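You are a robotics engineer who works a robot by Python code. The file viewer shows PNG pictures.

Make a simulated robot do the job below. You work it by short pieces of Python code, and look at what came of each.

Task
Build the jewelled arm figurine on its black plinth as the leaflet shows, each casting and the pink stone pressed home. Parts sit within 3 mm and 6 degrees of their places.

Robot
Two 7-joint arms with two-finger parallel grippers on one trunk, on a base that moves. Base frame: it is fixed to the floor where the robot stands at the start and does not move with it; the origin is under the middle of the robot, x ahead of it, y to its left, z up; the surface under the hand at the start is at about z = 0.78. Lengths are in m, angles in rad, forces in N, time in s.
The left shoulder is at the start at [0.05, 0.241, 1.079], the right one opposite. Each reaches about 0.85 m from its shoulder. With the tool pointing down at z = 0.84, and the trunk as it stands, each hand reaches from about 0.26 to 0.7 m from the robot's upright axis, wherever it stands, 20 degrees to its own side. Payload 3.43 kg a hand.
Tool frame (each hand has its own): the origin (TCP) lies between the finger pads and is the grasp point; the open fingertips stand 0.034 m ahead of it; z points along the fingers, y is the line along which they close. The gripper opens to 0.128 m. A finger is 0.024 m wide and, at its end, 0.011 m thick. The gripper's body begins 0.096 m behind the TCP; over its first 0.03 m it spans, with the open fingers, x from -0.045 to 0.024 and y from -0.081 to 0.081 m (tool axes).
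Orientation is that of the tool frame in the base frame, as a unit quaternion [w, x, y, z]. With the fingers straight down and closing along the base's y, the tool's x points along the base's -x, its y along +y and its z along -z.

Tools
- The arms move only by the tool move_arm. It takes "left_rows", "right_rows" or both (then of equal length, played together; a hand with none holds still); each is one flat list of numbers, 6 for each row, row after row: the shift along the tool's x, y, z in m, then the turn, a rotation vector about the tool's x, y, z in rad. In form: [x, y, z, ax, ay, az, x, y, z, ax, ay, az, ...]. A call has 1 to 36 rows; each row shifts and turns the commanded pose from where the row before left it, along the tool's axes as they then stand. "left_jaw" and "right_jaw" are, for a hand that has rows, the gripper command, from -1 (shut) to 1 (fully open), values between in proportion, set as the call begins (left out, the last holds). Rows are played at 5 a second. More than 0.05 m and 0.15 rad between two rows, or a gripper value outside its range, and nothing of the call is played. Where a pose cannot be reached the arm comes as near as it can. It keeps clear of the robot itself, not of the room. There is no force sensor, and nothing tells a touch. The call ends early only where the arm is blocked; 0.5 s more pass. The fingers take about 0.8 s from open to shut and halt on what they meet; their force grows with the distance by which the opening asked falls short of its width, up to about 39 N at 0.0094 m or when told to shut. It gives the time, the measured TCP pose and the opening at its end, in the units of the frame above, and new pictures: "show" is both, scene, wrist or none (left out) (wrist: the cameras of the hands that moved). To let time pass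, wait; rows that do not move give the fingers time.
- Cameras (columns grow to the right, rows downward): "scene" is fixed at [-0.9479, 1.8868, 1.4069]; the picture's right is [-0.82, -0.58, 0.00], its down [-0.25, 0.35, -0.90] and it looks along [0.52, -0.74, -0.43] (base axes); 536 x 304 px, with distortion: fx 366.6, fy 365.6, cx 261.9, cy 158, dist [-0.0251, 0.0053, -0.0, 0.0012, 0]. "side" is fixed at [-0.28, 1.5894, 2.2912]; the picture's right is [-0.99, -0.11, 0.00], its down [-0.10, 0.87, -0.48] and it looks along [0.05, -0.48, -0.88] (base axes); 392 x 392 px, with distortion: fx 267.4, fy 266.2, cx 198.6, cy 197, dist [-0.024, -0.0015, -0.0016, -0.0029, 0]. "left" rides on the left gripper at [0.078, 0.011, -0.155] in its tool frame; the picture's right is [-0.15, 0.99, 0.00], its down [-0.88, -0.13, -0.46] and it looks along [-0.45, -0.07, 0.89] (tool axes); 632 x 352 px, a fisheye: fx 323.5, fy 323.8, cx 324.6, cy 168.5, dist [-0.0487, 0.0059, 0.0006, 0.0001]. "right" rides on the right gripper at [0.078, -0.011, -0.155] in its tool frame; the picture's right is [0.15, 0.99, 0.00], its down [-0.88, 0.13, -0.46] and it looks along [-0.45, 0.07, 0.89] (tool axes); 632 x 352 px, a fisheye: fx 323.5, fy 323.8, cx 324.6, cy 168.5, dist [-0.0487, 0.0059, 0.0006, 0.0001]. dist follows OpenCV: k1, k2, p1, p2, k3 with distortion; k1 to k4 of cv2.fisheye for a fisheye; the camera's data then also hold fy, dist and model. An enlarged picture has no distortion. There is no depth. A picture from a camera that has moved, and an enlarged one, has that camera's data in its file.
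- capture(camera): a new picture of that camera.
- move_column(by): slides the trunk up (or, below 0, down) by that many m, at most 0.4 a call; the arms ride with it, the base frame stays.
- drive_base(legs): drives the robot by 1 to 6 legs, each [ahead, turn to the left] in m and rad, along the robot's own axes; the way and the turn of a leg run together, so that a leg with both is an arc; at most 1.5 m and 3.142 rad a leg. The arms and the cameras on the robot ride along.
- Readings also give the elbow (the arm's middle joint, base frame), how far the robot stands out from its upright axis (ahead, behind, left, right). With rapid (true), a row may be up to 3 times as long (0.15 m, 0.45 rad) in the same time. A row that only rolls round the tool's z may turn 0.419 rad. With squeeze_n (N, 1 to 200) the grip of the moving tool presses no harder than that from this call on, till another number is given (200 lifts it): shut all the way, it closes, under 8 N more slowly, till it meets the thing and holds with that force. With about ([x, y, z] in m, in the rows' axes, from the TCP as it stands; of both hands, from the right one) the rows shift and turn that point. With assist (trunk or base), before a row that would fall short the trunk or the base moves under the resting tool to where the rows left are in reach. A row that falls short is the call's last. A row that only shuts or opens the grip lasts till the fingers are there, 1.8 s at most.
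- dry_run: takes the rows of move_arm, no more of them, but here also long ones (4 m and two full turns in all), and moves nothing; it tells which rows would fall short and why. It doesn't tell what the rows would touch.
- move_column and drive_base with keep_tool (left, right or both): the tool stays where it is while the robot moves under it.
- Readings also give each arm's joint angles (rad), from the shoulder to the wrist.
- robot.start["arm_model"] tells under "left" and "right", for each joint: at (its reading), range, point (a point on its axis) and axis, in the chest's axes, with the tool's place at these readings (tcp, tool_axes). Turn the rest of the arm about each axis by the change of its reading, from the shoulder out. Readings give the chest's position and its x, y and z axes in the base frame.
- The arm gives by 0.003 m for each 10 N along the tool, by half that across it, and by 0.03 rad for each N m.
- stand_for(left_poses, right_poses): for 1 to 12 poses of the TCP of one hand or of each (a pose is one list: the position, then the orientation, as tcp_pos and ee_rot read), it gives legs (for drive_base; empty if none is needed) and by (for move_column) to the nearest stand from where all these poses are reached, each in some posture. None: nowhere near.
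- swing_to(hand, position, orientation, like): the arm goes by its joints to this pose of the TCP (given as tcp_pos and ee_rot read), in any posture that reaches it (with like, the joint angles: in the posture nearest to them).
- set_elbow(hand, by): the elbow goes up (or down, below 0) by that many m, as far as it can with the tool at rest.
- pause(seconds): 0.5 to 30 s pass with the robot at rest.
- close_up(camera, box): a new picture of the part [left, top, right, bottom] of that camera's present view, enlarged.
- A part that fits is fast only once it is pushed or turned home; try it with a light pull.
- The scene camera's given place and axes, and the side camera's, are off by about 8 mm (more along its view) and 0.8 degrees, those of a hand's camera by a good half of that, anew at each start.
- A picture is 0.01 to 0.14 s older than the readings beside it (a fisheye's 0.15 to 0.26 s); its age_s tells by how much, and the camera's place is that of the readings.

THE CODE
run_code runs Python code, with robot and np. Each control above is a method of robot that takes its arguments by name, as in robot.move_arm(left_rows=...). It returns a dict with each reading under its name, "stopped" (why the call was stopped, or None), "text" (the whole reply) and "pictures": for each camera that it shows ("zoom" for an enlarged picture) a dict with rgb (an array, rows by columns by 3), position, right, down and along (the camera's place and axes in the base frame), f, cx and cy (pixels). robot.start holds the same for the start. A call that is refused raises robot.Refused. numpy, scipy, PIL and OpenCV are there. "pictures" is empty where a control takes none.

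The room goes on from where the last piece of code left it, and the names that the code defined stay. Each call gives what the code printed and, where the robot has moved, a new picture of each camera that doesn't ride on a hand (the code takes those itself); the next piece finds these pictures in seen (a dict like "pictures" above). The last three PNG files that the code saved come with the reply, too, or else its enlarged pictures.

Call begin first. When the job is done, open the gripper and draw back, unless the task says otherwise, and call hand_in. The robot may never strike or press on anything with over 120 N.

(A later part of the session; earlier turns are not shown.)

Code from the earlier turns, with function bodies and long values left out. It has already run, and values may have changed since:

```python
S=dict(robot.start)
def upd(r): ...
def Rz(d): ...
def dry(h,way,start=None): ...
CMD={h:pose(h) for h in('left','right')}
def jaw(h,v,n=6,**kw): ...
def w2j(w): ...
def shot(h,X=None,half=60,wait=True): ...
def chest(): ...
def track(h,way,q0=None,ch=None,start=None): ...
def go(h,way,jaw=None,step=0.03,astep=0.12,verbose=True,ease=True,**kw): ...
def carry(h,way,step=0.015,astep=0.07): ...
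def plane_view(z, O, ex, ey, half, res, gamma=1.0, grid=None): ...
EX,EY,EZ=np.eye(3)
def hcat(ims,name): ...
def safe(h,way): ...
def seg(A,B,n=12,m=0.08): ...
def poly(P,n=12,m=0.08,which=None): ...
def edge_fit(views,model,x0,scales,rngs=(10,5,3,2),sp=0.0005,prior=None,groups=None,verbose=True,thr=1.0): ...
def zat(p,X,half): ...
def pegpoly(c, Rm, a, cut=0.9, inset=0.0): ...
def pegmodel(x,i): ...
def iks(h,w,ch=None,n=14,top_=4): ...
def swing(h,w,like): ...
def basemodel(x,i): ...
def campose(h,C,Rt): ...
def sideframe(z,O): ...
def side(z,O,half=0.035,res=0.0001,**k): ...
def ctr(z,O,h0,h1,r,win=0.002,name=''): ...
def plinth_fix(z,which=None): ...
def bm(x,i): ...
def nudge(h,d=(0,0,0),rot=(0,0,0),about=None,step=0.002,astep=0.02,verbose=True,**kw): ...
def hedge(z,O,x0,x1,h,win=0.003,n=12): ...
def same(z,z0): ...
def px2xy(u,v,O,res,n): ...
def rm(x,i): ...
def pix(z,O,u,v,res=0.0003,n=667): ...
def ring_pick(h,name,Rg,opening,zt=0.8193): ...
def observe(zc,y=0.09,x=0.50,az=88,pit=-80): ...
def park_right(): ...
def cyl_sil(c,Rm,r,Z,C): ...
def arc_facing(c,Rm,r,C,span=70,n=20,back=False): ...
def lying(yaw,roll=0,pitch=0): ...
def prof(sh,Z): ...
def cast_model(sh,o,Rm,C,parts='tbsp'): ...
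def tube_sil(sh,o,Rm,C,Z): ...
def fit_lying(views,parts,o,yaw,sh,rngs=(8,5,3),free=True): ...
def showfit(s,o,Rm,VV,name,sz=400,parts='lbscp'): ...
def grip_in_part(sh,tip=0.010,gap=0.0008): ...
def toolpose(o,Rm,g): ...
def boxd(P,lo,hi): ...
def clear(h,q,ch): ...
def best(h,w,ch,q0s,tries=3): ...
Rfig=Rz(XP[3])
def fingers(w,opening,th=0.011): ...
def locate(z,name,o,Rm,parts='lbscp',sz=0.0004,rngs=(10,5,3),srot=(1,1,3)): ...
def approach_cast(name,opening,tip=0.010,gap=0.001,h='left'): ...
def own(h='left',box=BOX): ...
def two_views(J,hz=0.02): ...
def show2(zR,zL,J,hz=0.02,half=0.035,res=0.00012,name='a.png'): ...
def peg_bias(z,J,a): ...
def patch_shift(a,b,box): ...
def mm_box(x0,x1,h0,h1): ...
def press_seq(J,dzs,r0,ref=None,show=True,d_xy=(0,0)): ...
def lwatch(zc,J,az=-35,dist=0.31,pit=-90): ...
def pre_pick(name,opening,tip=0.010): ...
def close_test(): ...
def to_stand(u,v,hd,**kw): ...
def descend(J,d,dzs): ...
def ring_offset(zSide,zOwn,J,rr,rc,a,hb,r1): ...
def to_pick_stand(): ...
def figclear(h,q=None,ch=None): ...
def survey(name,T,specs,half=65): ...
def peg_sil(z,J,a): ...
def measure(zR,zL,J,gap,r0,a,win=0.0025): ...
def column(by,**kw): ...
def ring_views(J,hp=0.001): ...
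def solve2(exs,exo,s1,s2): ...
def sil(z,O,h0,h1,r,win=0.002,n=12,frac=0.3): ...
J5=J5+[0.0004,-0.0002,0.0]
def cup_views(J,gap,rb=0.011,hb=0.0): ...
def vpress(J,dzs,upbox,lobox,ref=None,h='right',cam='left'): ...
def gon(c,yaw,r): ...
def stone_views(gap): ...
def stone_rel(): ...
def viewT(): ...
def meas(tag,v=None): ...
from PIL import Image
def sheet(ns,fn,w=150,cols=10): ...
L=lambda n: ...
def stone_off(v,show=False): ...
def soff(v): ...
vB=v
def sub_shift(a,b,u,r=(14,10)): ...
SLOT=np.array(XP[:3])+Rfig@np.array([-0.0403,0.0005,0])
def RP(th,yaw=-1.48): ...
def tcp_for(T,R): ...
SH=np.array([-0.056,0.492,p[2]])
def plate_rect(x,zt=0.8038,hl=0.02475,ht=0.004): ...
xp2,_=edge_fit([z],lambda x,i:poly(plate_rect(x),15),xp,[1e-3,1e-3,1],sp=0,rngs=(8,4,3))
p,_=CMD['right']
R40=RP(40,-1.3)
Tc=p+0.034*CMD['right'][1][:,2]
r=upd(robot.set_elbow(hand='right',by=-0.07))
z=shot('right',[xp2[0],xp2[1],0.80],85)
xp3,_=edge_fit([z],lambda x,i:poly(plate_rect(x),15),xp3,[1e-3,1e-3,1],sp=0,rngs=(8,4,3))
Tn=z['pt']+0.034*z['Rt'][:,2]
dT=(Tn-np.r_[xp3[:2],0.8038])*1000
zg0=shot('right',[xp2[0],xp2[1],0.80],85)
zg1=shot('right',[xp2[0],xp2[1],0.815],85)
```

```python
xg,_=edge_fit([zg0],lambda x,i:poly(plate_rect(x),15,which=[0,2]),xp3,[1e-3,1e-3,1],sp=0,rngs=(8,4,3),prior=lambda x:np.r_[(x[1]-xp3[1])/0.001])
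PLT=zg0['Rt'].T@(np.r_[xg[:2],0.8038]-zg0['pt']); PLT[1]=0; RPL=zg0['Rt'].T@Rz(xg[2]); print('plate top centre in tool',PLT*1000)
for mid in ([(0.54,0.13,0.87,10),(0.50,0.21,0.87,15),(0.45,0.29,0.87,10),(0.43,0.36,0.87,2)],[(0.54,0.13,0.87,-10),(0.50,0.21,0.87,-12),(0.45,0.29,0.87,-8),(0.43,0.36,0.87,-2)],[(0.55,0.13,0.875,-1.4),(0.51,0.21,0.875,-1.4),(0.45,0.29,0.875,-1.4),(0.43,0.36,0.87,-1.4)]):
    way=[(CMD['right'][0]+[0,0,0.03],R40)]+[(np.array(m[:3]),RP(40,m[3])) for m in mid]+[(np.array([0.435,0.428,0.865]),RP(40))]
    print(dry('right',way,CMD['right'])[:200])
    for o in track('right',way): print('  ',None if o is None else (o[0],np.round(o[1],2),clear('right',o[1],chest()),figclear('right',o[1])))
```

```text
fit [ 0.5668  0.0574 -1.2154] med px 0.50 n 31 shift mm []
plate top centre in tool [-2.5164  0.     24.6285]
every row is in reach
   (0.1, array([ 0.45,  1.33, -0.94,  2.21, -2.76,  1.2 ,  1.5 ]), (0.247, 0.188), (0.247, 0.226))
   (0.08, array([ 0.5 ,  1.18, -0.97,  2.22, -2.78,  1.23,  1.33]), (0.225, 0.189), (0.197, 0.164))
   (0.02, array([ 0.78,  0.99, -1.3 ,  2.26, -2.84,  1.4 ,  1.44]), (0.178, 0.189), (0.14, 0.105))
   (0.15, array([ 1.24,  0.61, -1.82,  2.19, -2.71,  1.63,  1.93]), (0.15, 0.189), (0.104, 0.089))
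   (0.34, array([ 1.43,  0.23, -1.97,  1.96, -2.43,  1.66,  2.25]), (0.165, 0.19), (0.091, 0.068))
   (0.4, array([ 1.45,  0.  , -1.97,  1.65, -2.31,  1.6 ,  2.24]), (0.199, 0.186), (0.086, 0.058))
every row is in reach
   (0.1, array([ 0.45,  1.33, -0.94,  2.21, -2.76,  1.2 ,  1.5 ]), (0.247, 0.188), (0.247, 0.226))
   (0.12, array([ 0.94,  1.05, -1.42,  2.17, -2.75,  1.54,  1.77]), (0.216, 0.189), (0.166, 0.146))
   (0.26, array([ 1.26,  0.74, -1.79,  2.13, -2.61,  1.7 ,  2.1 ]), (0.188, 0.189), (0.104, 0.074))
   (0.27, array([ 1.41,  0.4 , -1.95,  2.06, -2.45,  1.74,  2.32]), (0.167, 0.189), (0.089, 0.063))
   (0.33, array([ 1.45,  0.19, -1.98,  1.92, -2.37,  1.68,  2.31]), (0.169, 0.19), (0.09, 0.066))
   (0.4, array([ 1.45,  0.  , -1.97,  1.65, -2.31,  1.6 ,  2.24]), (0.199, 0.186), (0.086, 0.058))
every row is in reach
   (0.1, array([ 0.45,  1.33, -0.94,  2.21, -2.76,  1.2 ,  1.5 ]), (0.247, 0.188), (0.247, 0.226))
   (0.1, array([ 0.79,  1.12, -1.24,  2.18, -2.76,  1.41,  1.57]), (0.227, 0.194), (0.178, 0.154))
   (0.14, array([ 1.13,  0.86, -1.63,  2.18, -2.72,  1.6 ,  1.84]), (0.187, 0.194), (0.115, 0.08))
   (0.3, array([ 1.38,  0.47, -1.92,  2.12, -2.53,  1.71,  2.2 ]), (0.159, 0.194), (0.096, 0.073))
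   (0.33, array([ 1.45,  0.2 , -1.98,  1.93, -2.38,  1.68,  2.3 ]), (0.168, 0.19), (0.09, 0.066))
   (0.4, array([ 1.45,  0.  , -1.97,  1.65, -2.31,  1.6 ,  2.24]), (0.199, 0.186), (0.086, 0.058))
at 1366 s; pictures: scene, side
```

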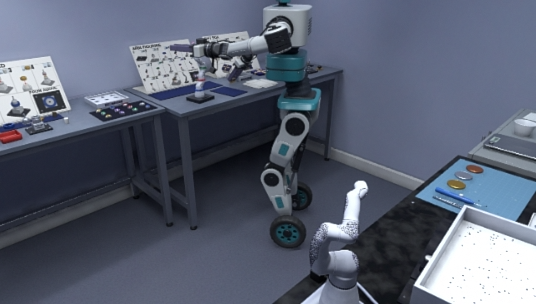

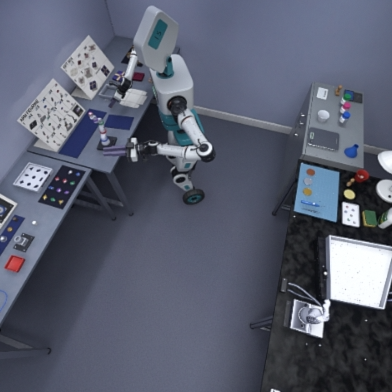

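```python
mid=[(0.54,0.13,0.868,-10),(0.50,0.21,0.868,-12),(0.45,0.29,0.868,-8),(0.43,0.36,0.868,-2)]
way=[(CMD['right'][0]+[0,0,0.025],R40)]+[(np.array(m[:3]),RP(40,m[3])) for m in mid]+[(np.array([0.432,0.427,0.865]),RP(40))]
for w_ in way:
    carry('right',w_,step=0.012); fc=figclear('right'); print('   ',S['right_joint angles'],fc)
    assert min(fc)>0.04
z=shot('right',SLOT+[0,0,0.01],100); Image.fromarray(z['rgb']).save('a.png'); Image.fromarray(z['full']['rgb']).save('b.png')
```

```text
right at [0.5528 0.0601 0.8651] err mm [0.6 1.3 1.3] rot [-0.17  0.12 -0.23] w 0.0491
    [1.105, 1.361, -1.67, 2.201, -2.756, 1.148, 1.66] (0.246, 0.224)
right at [0.5408 0.1327 0.8682] err mm [0.8 2.7 0.2] rot [-0.1   0.34 -0.06] w 0.0491
    [1.15, 1.052, -1.658, 2.166, -2.69, 1.496, 1.866] (0.162, 0.142)
right at [0.5004 0.2131 0.8682] err mm [0.4 3.1 0.2] rot [-0.14  0.41  0.09] w 0.0491
    [1.18, 0.742, -1.695, 2.121, -2.637, 1.733, 2.049] (0.101, 0.071)
right at [0.4501 0.2918 0.8666] err mm [ 0.1  1.8 -1.4] rot [-0.24  0.02 -0.39] w 0.0491
    [1.417, 0.389, -1.97, 2.047, -2.431, 1.728, 2.339] (0.087, 0.061)
right at [0.4316 0.3616 0.8677] err mm [ 1.6  1.6 -0.3] rot [-0.15  0.12 -0.25] w 0.0491
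    [1.393, 0.208, -1.925, 1.911, -2.421, 1.717, 2.264] (0.087, 0.063)
right at [0.4353 0.4293 0.8637] err mm [ 3.3  2.3 -1.3] rot [-0.2   0.23 -0.3 ] w 0.0491
    [1.374, 0.024, -1.89, 1.646, -2.381, 1.663, 2.182] (0.087, 0.058)
at 1382 s; pictures: scene, side, a.png, b.png
```

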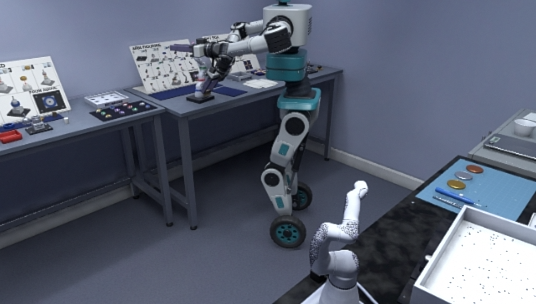

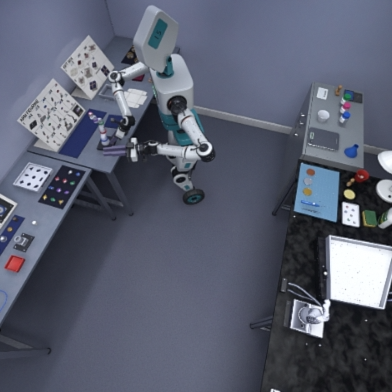

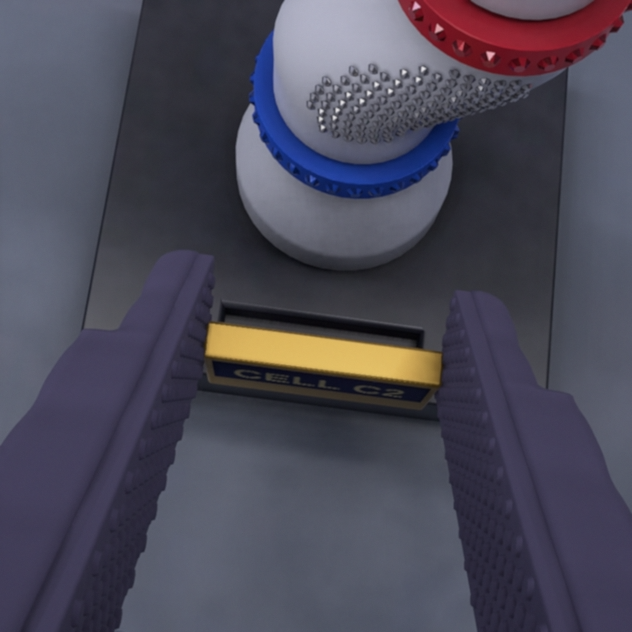

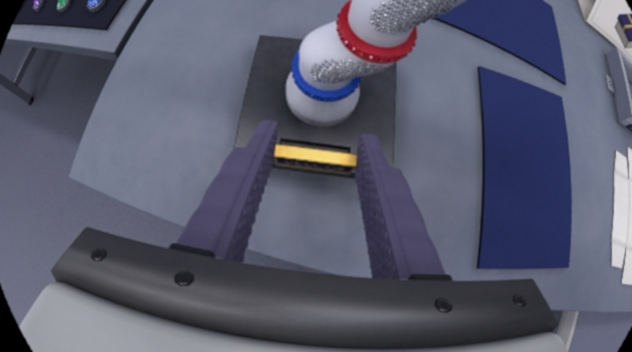

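```python
nudge('right',(-10,0,-5),step=0.004)
z=shot('right',SLOT+[-0.005,0,0.0],80)
def ptop(z,O=SLOT,half=0.04,res=0.0001,**k): return plane_view(z,O,-Rfig[:,1],Rfig[:,0],half,res,**k)
a=ptop(z,gamma=0.6,grid=0.005); Image.fromarray(a).save('a.png')
Ptop=z['pt']+z['Rt']@PLT; print('plate top centre (model)',Ptop)
b=ptop(z,Ptop,half=0.04,gamma=0.8,grid=0.005); Image.fromarray(b[250:550]).save('b.png')
zS0=z
```

```text
right at [0.425  0.429  0.8607] err mm [3.  2.  0.7] rot [-0.24  0.13 -0.19] w 0.0491
plate top centre (model) [0.4391 0.4282 0.8403]
at 1384 s; pictures: scene, side, a.png, b.png
```

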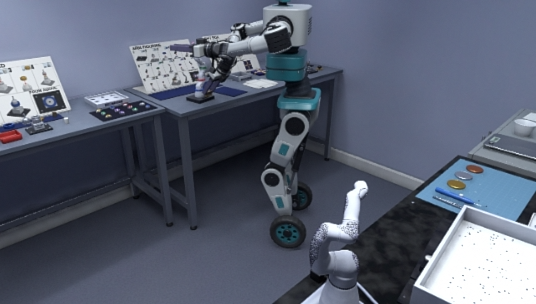

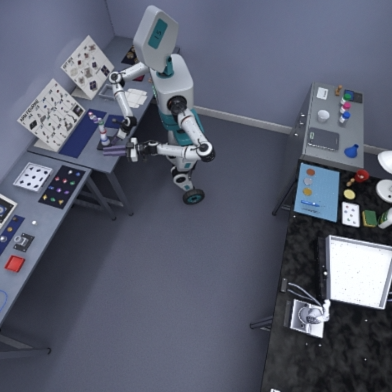

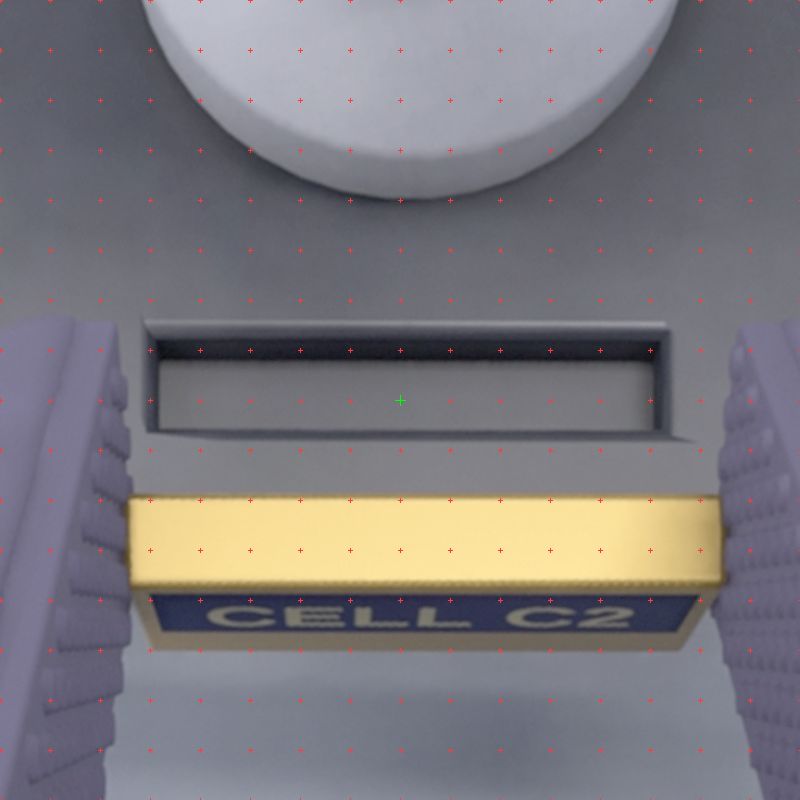

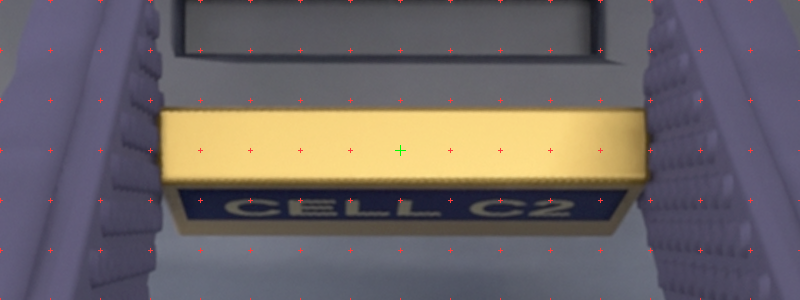

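```python
nudge('right',(27.4,-0.5,-5),rot=(0,0,-0.35),about=Ptop,step=0.004)
nudge('right',(0,0,-8.5),step=0.002)
def slotview(fn='a.png'):
    z=shot('right',SLOT+[0,0,0.004],80); Pt=z['pt']+z['Rt']@PLT
    a=ptop(z,gamma=0.6); print('plate top (model)',np.round(Pt,4),'bottom z',round(Pt[2]-0.0233,4),'w',S['right_width'],figclear('right'))
    Image.fromarray(a[100:600]).save(fn); return z,a
z,a=slotview()
```

```text
right at [0.4514 0.4281 0.8554] err mm [2.  1.5 0.4] rot [-0.2   0.13  0.05] w 0.0491
right at [0.4513 0.427  0.8453] err mm [ 1.9  0.4 -1.2] rot [-0.27  0.13 -0.1 ] w 0.0491
plate top (model) [0.4651 0.4269 0.8252] bottom z 0.8019 w 0.0491 (0.072, 0.041)
at 1389 s; pictures: scene, side, a.png
```

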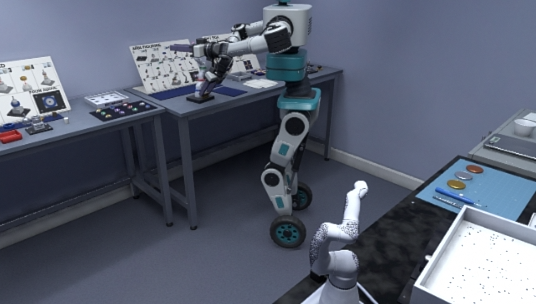

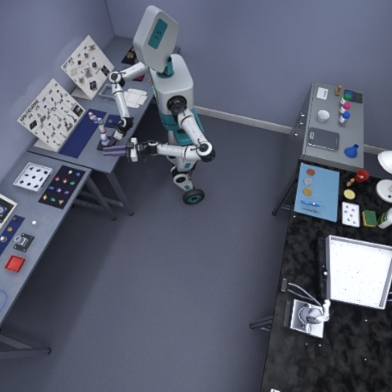

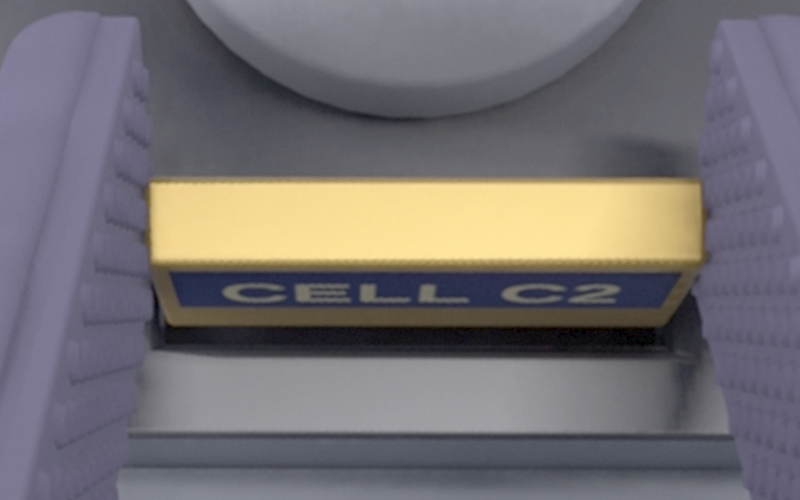

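```python
ims=[]
for d in ((-0.2,0.4,-2.5),(0,0,-2.5),(0,0,-2.0)):
    nudge('right',d,step=0.001); z,a=slotview(); ims.append(a[150:520])
Image.fromarray(np.concatenate(ims,0)).save('a.png')
```

```text
right at [0.4514 0.4286 0.8442] err mm [2.2 1.6 0.2] rot [-0.2   0.13  0.05] w 0.0491
plate top (model) [0.4648 0.4279 0.8228] bottom z 0.7995 w 0.0491 (0.073, 0.041)
right at [0.4521 0.4271 0.841 ] err mm [ 2.9  0.1 -0.5] rot [-0.2   0.23  0.05] w 0.0491
plate top (model) [0.4655 0.4273 0.8201] bottom z 0.7968 w 0.0491 (0.072, 0.041)
right at [0.4516 0.4288 0.8386] err mm [ 2.4  1.8 -0.9] rot [-0.2   0.23  0.05] w 0.0491
plate top (model) [0.4651 0.4282 0.8179] bottom z 0.7946 w 0.0491 (0.072, 0.041)
at 1397 s; pictures: scene, side, a.png
```

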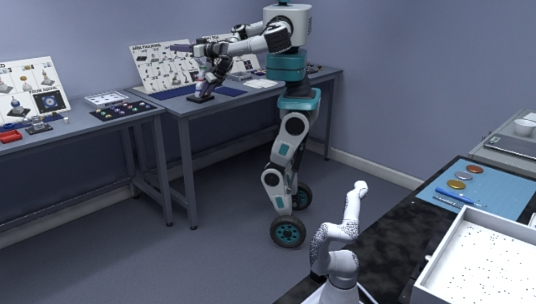

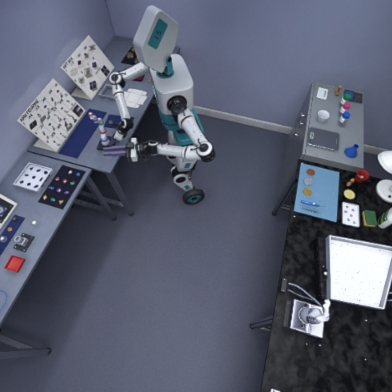

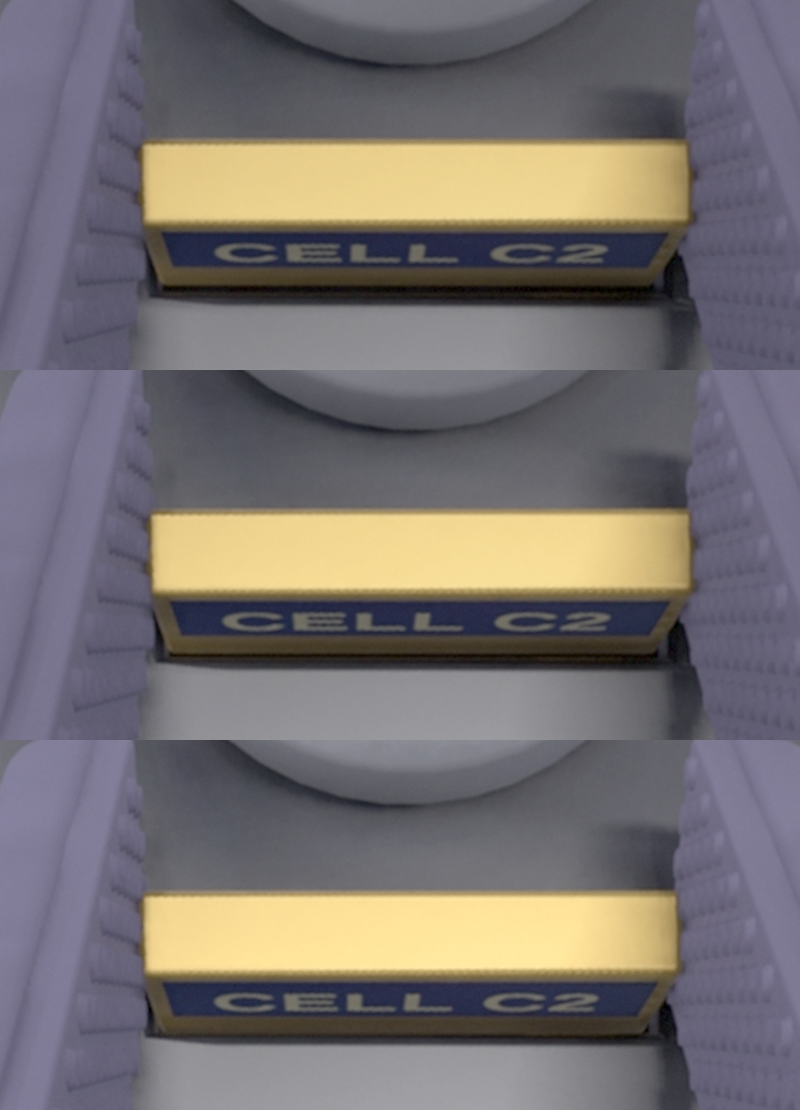

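```python
ims=[]
for d in ((0,0,-1.5),(0,0,-1.3),(0,0,-1.2)):
    nudge('right',d,step=0.001); z,a=slotview(); ims.append(a[150:520])
Image.fromarray(np.concatenate(ims,0)).save('a.png')
```

```text
right at [0.4496 0.4291 0.837 ] err mm [ 0.4  2.1 -1. ] rot [-0.17  0.02 -0.06] w 0.0491
plate top (model) [0.4642 0.4275 0.8162] bottom z 0.7929 w 0.0491 (0.073, 0.042)
right at [0.4493 0.429  0.837 ] err mm [0.1 2.  0.3] rot [-0.09 -0.13 -0.28] w 0.0491
plate top (model) [0.4642 0.4279 0.817 ] bottom z 0.7937 w 0.0491 (0.073, 0.043)
right at [0.4493 0.4293 0.8369] err mm [0.1 2.3 1.4] rot [-0.16 -0.24 -0.42] w 0.0491
plate top (model) [0.4638 0.4289 0.8169] bottom z 0.7936 w 0.0491 (0.073, 0.043)
at 1403 s; pictures: scene, side, a.png
```

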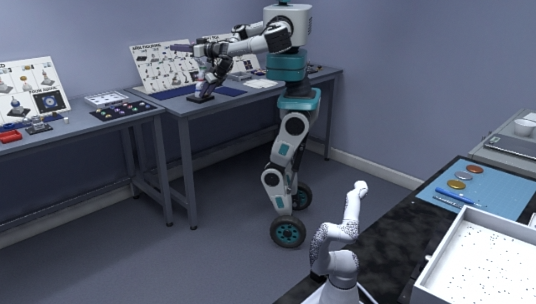

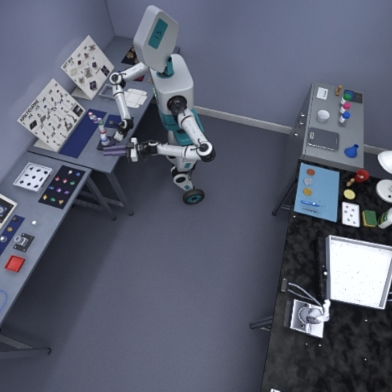

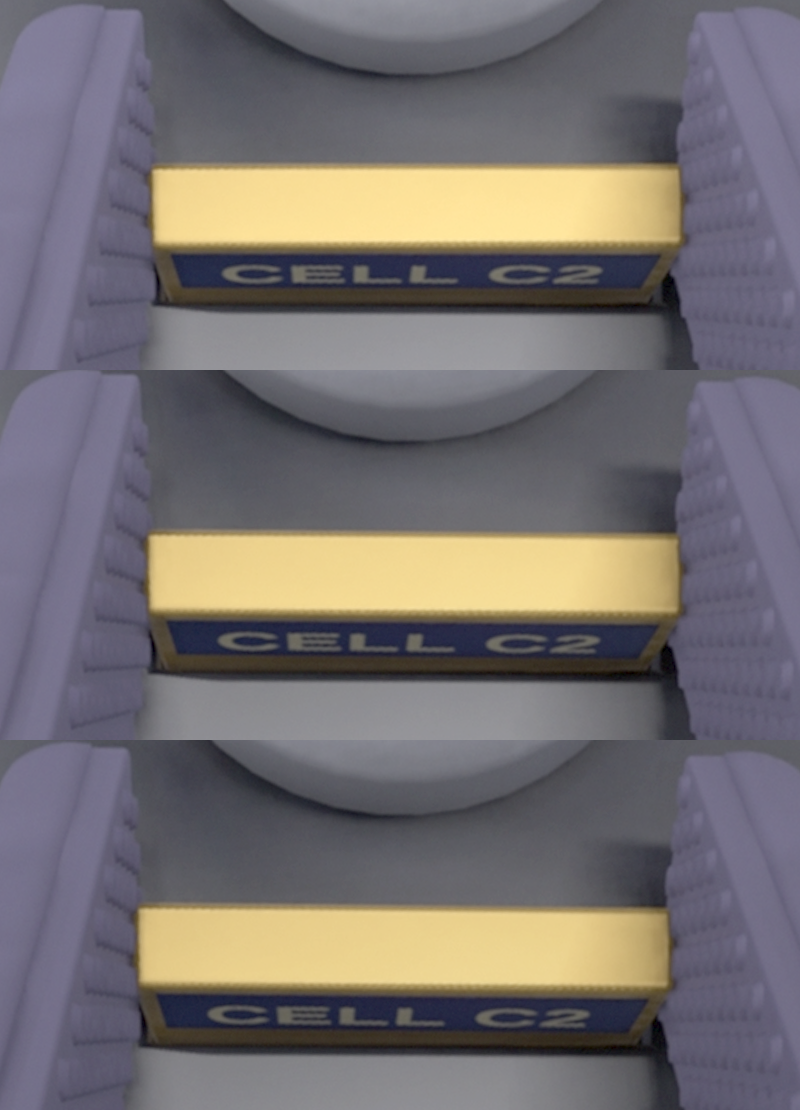

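```python
nudge('right',(0,0,1.8),step=0.001)
jaw('right',w2j(0.066),8,squeeze_n=200); print('w',S['right_width'])
z,a=slotview('b.png')
nudge('right',(-12,0,22),step=0.005)
nudge('right',(-35,0,15),step=0.01)
z=shot('right',SLOT+[0,0,0.008],60); Image.fromarray(z['rgb']).save('a.png'); zP1=z
```

```text
right at [0.4493 0.4293 0.837 ] err mm [ 0.1  2.3 -0.3] rot [-0.16 -0.13 -0.42] w 0.0491
w 0.0661
plate top (model) [0.4651 0.4256 0.816 ] bottom z 0.7927 w 0.0661 (0.073, 0.043)
right at [0.4389 0.4283 0.8589] err mm [ 1.7  1.3 -0.4] rot [-0.16 -0.13 -0.42] w 0.0661
right at [0.4053 0.4282 0.8732] err mm [ 3.1  1.2 -1.1] rot [-0.16 -0.13 -0.42] w 0.0661
at 1413 s; pictures: scene, side, b.png, a.png
```

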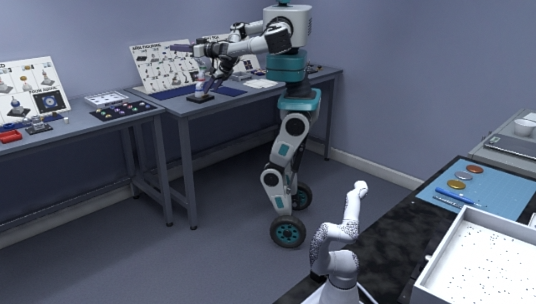

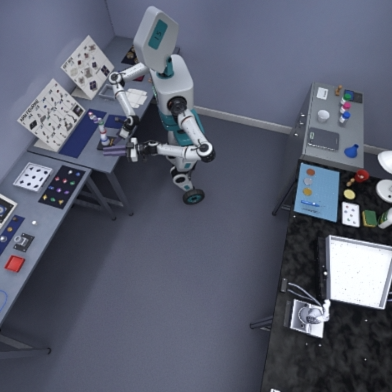

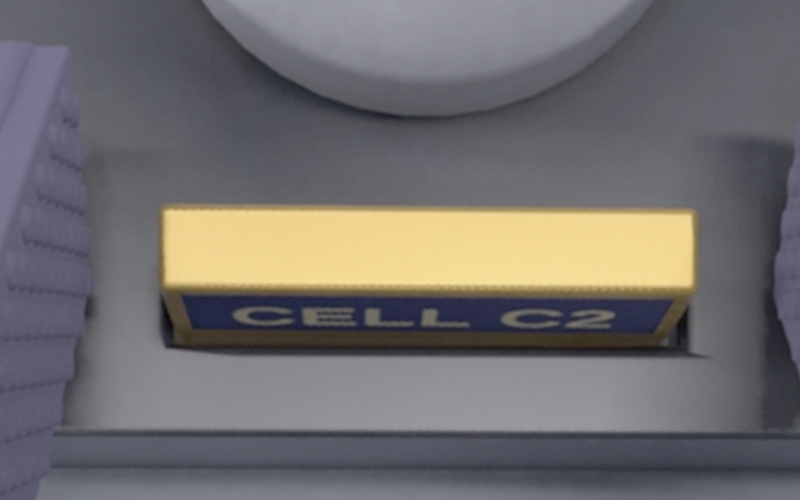

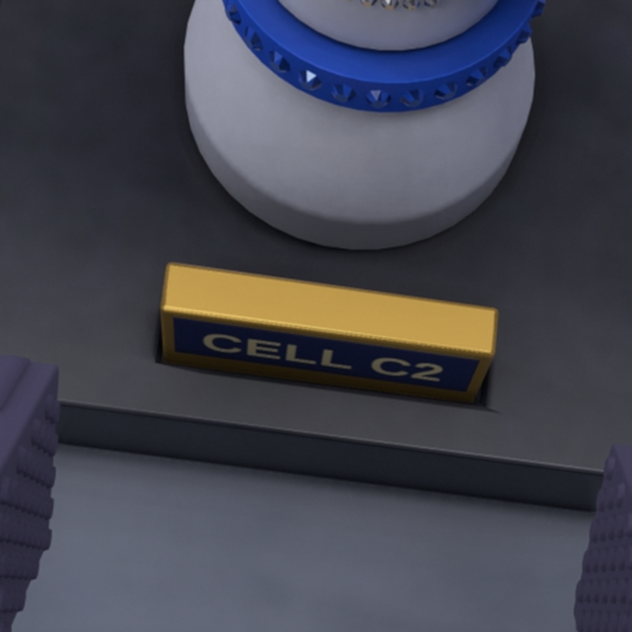

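```python
R60=RP(60,-1.9)
way=[(np.array([0.385,0.427,0.868]),R60)]
print(safe('right',way+[(np.array([0.44,0.427,0.845]),R60)]))
for o in track('right',way+[(np.array([0.44,0.427,0.845]),R60)]): print('  ',None if o is None else (o[0],np.round(o[1],2),clear('right',o[1],chest()),figclear('right',o[1])))
go('right',way,step=0.01,astep=0.06); print(S['right_joint angles'])
z=shot('right',SLOT+[0,0,0.008],60); zP2=z
O=SLOT+Rfig@[0.0005-0.004,0,0.008]
a=plane_view(z,O,-Rfig[:,1],EZ,0.04,0.0001,gamma=0.7,grid=0.005)
Image.fromarray(z['rgb']).save('a.png'); Image.fromarray(a[150:650]).save('b.png')
```

```text
True
   (0.09, array([ 1.38, -0.25, -2.15,  1.64, -2.46,  1.92,  2.5 ]), (0.105, 0.184), (0.163, 0.165))
   (0.21, array([ 1.32, -0.14, -2.14,  1.54, -2.6 ,  1.8 ,  2.38]), (0.156, 0.138), (0.112, 0.11))
right at [0.3866 0.4289 0.8669] err mm [ 1.6  1.9 -1.1] rot [ 0.14  0.25 -0.4 ] w 0.0661
[1.339, -0.236, -2.129, 1.623, -2.501, 1.93, 2.473]
at 1416 s; pictures: scene, side, a.png, b.png
```

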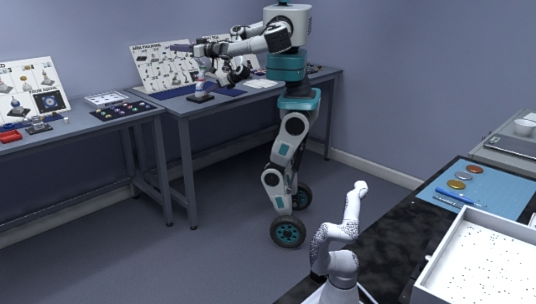

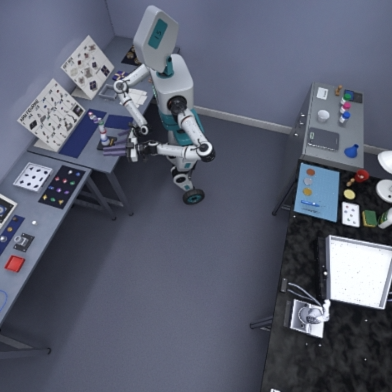

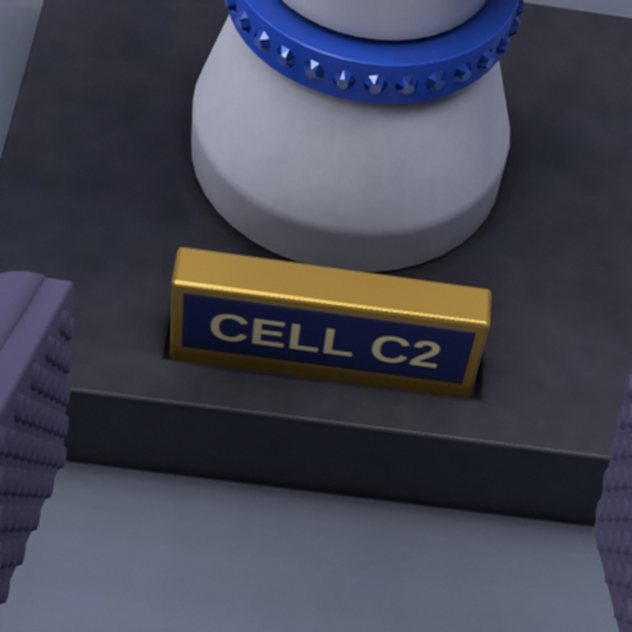

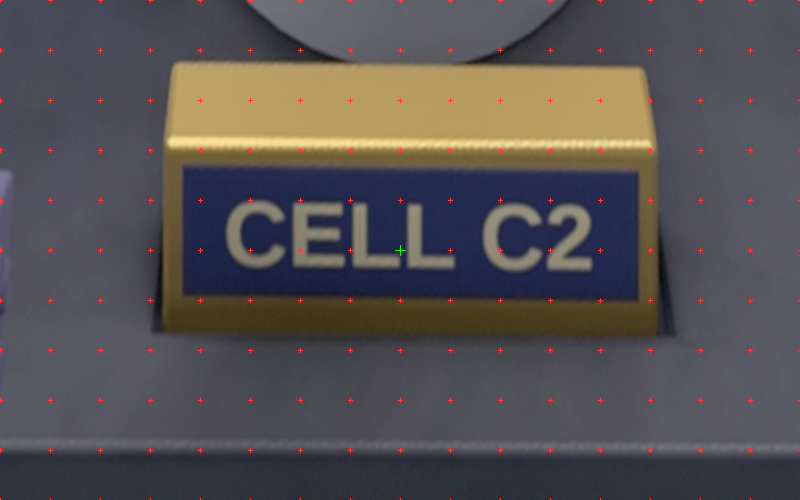

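```python
jaw('right',-1,7,squeeze_n=10)
C=np.array([0.4645,0.428,0.817]); Pc=C+0.012*R60[:,0]-0.034*R60[:,2]-np.array([0.0018,0.0015,-0.0005])
go('right',[(Pc+[-0.02,0,0.016],R60),(Pc+[0,0,0.006],R60)],step=0.006)
z=shot('right',SLOT+[0,0,0.012],70); corner=z['pt']+0.034*z['Rt'][:,2]-0.012*z['Rt'][:,0]; print('corner',corner)
def plate_front(z): return plane_view(z,SLOT+Rfig@[0.0005-0.004,0,0.008],-Rfig[:,1],EZ,0.04,0.0001,gamma=0.7)
xq,_=edge_fit([z],lambda x,i:np.concatenate([seg(plate_rect(x,0.817)[0],plate_rect(x,0.817)[3],6,0.1),seg(plate_rect(x,0.817)[1],plate_rect(x,0.817)[2],6,0.1)]+[seg(plate_rect(x,0.817)[0]*(1-a)+plate_rect(x,0.817)[1]*a,plate_rect(x,0.817)[0]*(1-b)+plate_rect(x,0.817)[1]*b,6,0.1) for a,b in ((0,0.18),(0.82,1))]),[0.4645,0.428,-1.9],[1e-3,1e-3,1],sp=0,rngs=(12,6,3))
Image.fromarray(z['rgb']).save('a.png'); print(S['right_joint angles'],figclear('right'))
```

```text
right at [0.4415 0.4294 0.8494] err mm [ 2.2  2.1 -1.5] rot [-0.27  0.   -0.38] w 0.0002
corner [0.4646 0.4279 0.8223]
fit [ 0.4653  0.4277 -0.4276] med px 0.34 n 11 shift mm []
[1.353, -0.168, -2.168, 1.529, -2.545, 1.782, 2.409] (0.111, 0.109)
at 1426 s; pictures: scene, side, a.png
```

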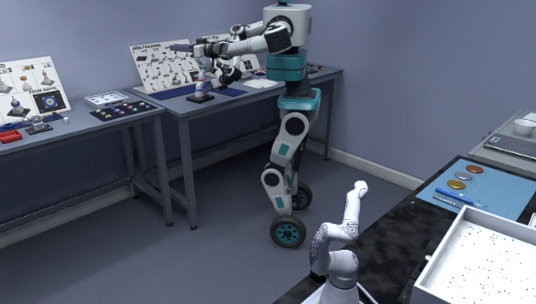

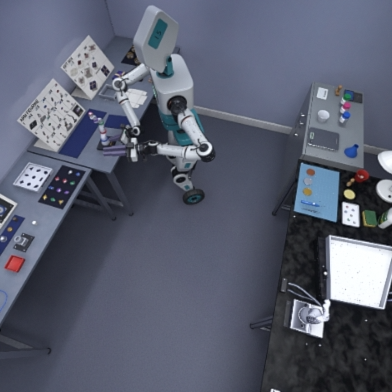

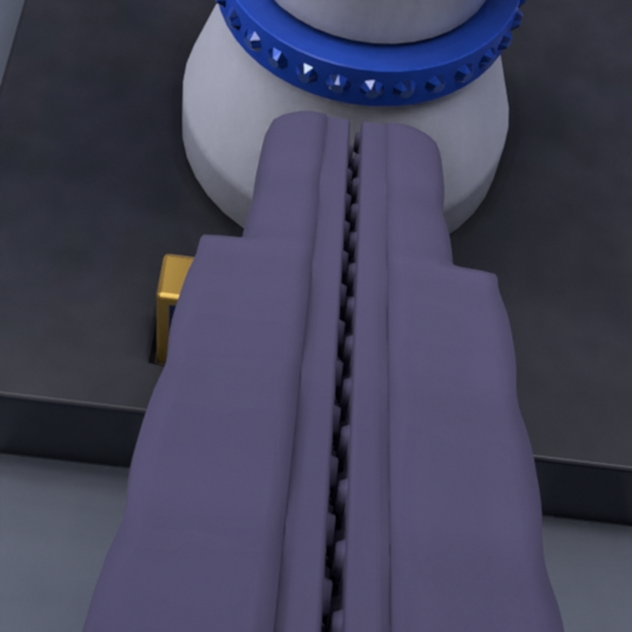

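```python
for d in (-3.5,-1.5,-1.2,-1.2,-1.0):
    nudge('right',(0.1,0,d),step=0.0012,verbose=False); p_=shot('right'); corner=p_['pt']+0.034*p_['Rt'][:,2]-0.012*p_['Rt'][:,0]
    cc=CMD['right'][0]+0.034*R60[:,2]-0.012*R60[:,0]; print(d,'corner',np.round(corner,4),'cmd z',round(cc[2],4))
    if corner[2]-cc[2]>0.0022: break
nudge('right',(0,0,10),step=0.003)
go('right',(np.array([0.385,0.427,0.868]),R60),step=0.01); jaw('right',w2j(0.066),7,squeeze_n=200)
z=shot('right',SLOT+[0,0,0.008],60); zP3=z
A,B=plate_front(zP2),plate_front(zP3)
print('label',patch_shift(A,B,[200,330,620,440]),'base casting edge',patch_shift(A,B,[200,100,620,205]),'plinth edge',patch_shift(A,B,[100,570,700,630]))
hcat([A[100:650,100:720],B[100:650,100:720]],'a.png')
```

```text
-3.5 corner [0.4641 0.4276 0.8192] cmd z 0.82
-1.5 corner [0.4645 0.4272 0.8176] cmd z 0.8185
-1.2 corner [0.4653 0.4277 0.8166] cmd z 0.8173
-1.2 corner [0.4647 0.4283 0.817 ] cmd z 0.8161
-1.0 corner [0.4647 0.4274 0.817 ] cmd z 0.8151
right at [0.4422 0.428  0.8501] err mm [ 2.4  0.7 -2.4] rot [-0.31  0.1  -0.53] w 0.0002
right at [0.3866 0.4284 0.8681] err mm [1.6 1.4 0.1] rot [-0.27  0.1  -0.38] w 0.0002
label [-0.1906 -0.9017] base casting edge [-0.441  -0.7744] plinth edge [-0.2659 -1.0235]
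at 1443 s; pictures: scene, side, a.png
```

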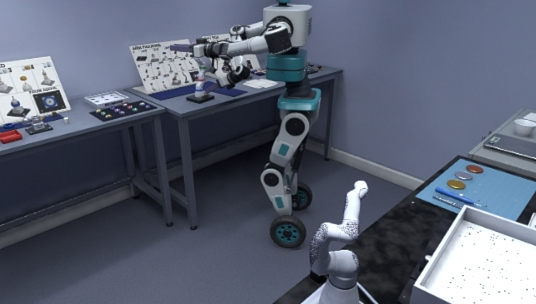

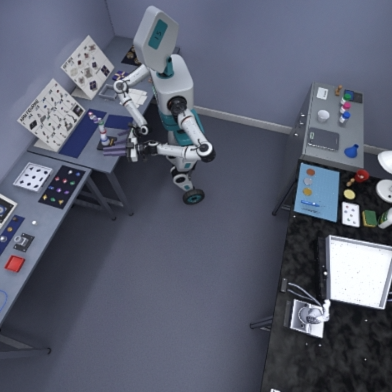

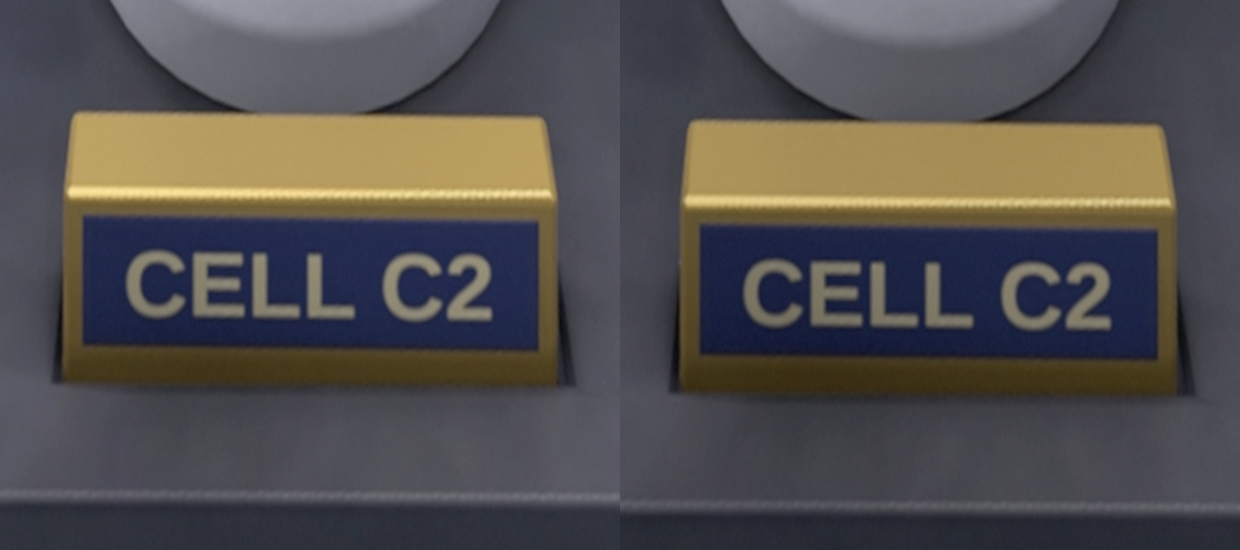

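```python
way=[(np.array([0.40,0.40,0.885]),RP(42,-2)),(np.array([0.43,0.29,0.89]),RP(38,-8)),(np.array([0.49,0.18,0.91]),RP(32,-8)),(np.array([0.50,0.04,0.97]),RP(20,5))]
assert safe('right',way)
for w_ in way:
    go('right',w_,step=0.02,verbose=False); print(S['right_joint angles'],figclear('right'))
jaw('right',1,6)
p,Rm=CMD['left']; wl=lwatch(1.06,J5,az=-24,dist=0.295)
way=[(SH+Rz(a)@(p-SH),Rz(a)@Rm) for a in (-12,-24)]+[wl]
assert safe('left',way); go('left',way,step=0.02); print(S['left_joint angles'],figclear('left'))
v=viewT(); print('earlier (latched):',soff(vB)); print('now:              ',soff(v))
hcat([vB,v],'a.png')
```

```text
[1.489, 0.003, -1.983, 1.831, -2.288, 1.726, 2.375] (0.121, 0.097)
[1.56, 0.354, -2.016, 2.129, -2.278, 1.696, 2.426] (0.104, 0.079)
[1.689, 0.853, -2.098, 2.255, -2.307, 1.442, 2.096] (0.141, 0.11)
[1.943, 1.553, -2.019, 2.286, -1.925, 1.344, 1.096] (0.296, 0.264)
left at [0.3781 0.4946 1.137 ] err mm [ 0.1 -0.1 -0.5] rot [-0.06  0.1   0.08] w 0.0199
[1.415, 1.19, -1.724, 2.433, -0.56, -0.473, 1.901] (0.203, 0.216)
earlier (latched): off-centre 0.21 (stone w 19.2, rim w 25.6)  stone-fig [-0.69  0.15] fig [0.01 0.04]
now:               off-centre 0.22 (stone w 19.2, rim w 25.6)  stone-fig [-0.62  0.16] fig [0.9  0.26]
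at 1461 s; pictures: scene, side, a.png
```

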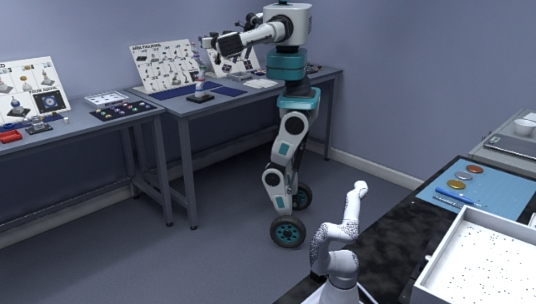

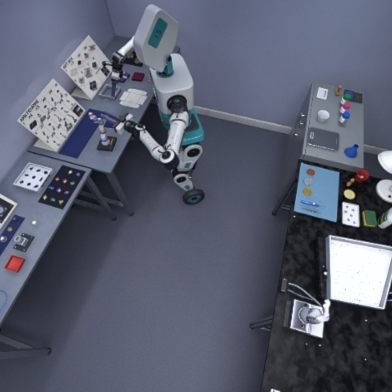

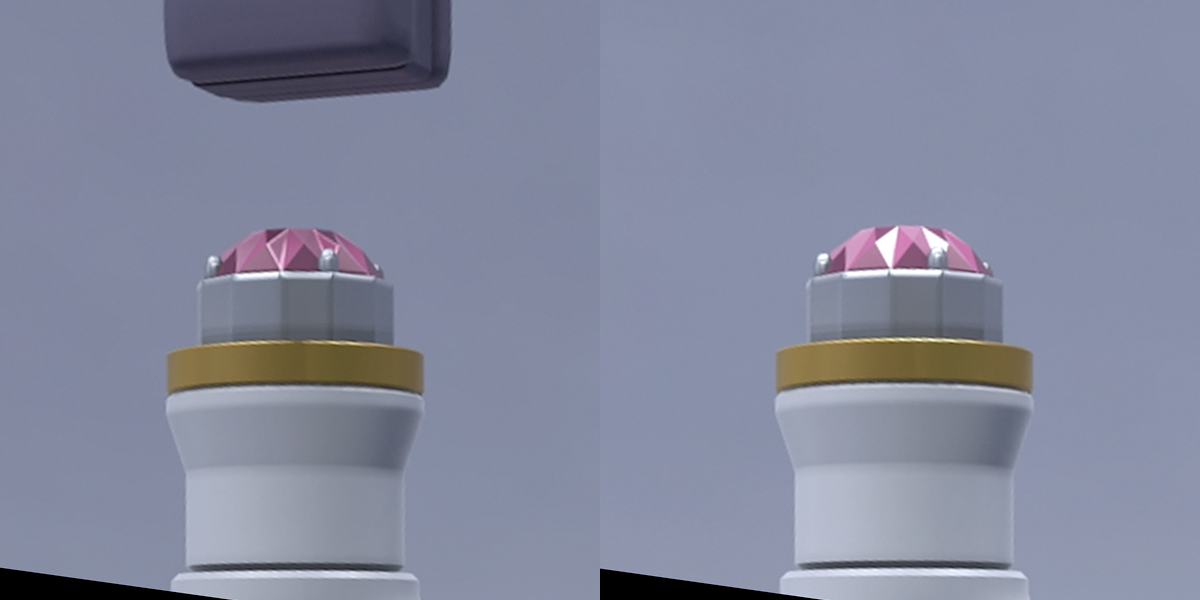

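```python
JM=np.array([0.51,0.418,0.95])
wl=lwatch(0.955,JM,az=-20,dist=0.33,pit=-66)
o=track('left',[wl])[0]; print(wl[0],None if o is None else (o[0],np.round(o[1],2),clear('left',o[1],chest()),figclear('left',o[1])))
assert safe('left',[wl]); go('left',[wl],step=0.015,jaw=1.0,squeeze_n=200); print(S['left_joint angles'],figclear('left'))
z=shot('left',np.array([0.505,0.42,0.945]),170)
a=side(z,np.array([0.505,0.42,0.945]),half=0.18,res=0.0004,gamma=0.85)
zlo=shot('left',np.array([0.505,0.42,0.85]),90); zhi=shot('left',np.array([0.51,0.42,1.03]),90)
b=np.concatenate([side(zhi,np.array([0.51,0.42,1.035]),half=0.08,res=0.0002,gamma=0.85)[:,:],side(zlo,np.array([0.505,0.42,0.87]),half=0.08,res=0.0002,gamma=0.85)],1)
Image.fromarray(a).save('a.png'); Image.fromarray(b).save('b.png')
```

```text
[0.3587 0.4609 0.9628] (0.13, array([ 0.45,  0.91, -1.03,  2.38,  0.15, -0.73,  0.76]), (0.135, 0.274), (0.201, 0.198))
left at [0.3582 0.4593 0.9639] err mm [-0.5 -1.6  1.1] rot [-0.01  0.2   0.19] w 0.1281
[1.388, 0.922, -2.047, 2.384, -0.274, -0.78, 1.614] (0.201, 0.198)
at 1467 s; pictures: scene, side, a.png, b.png
```

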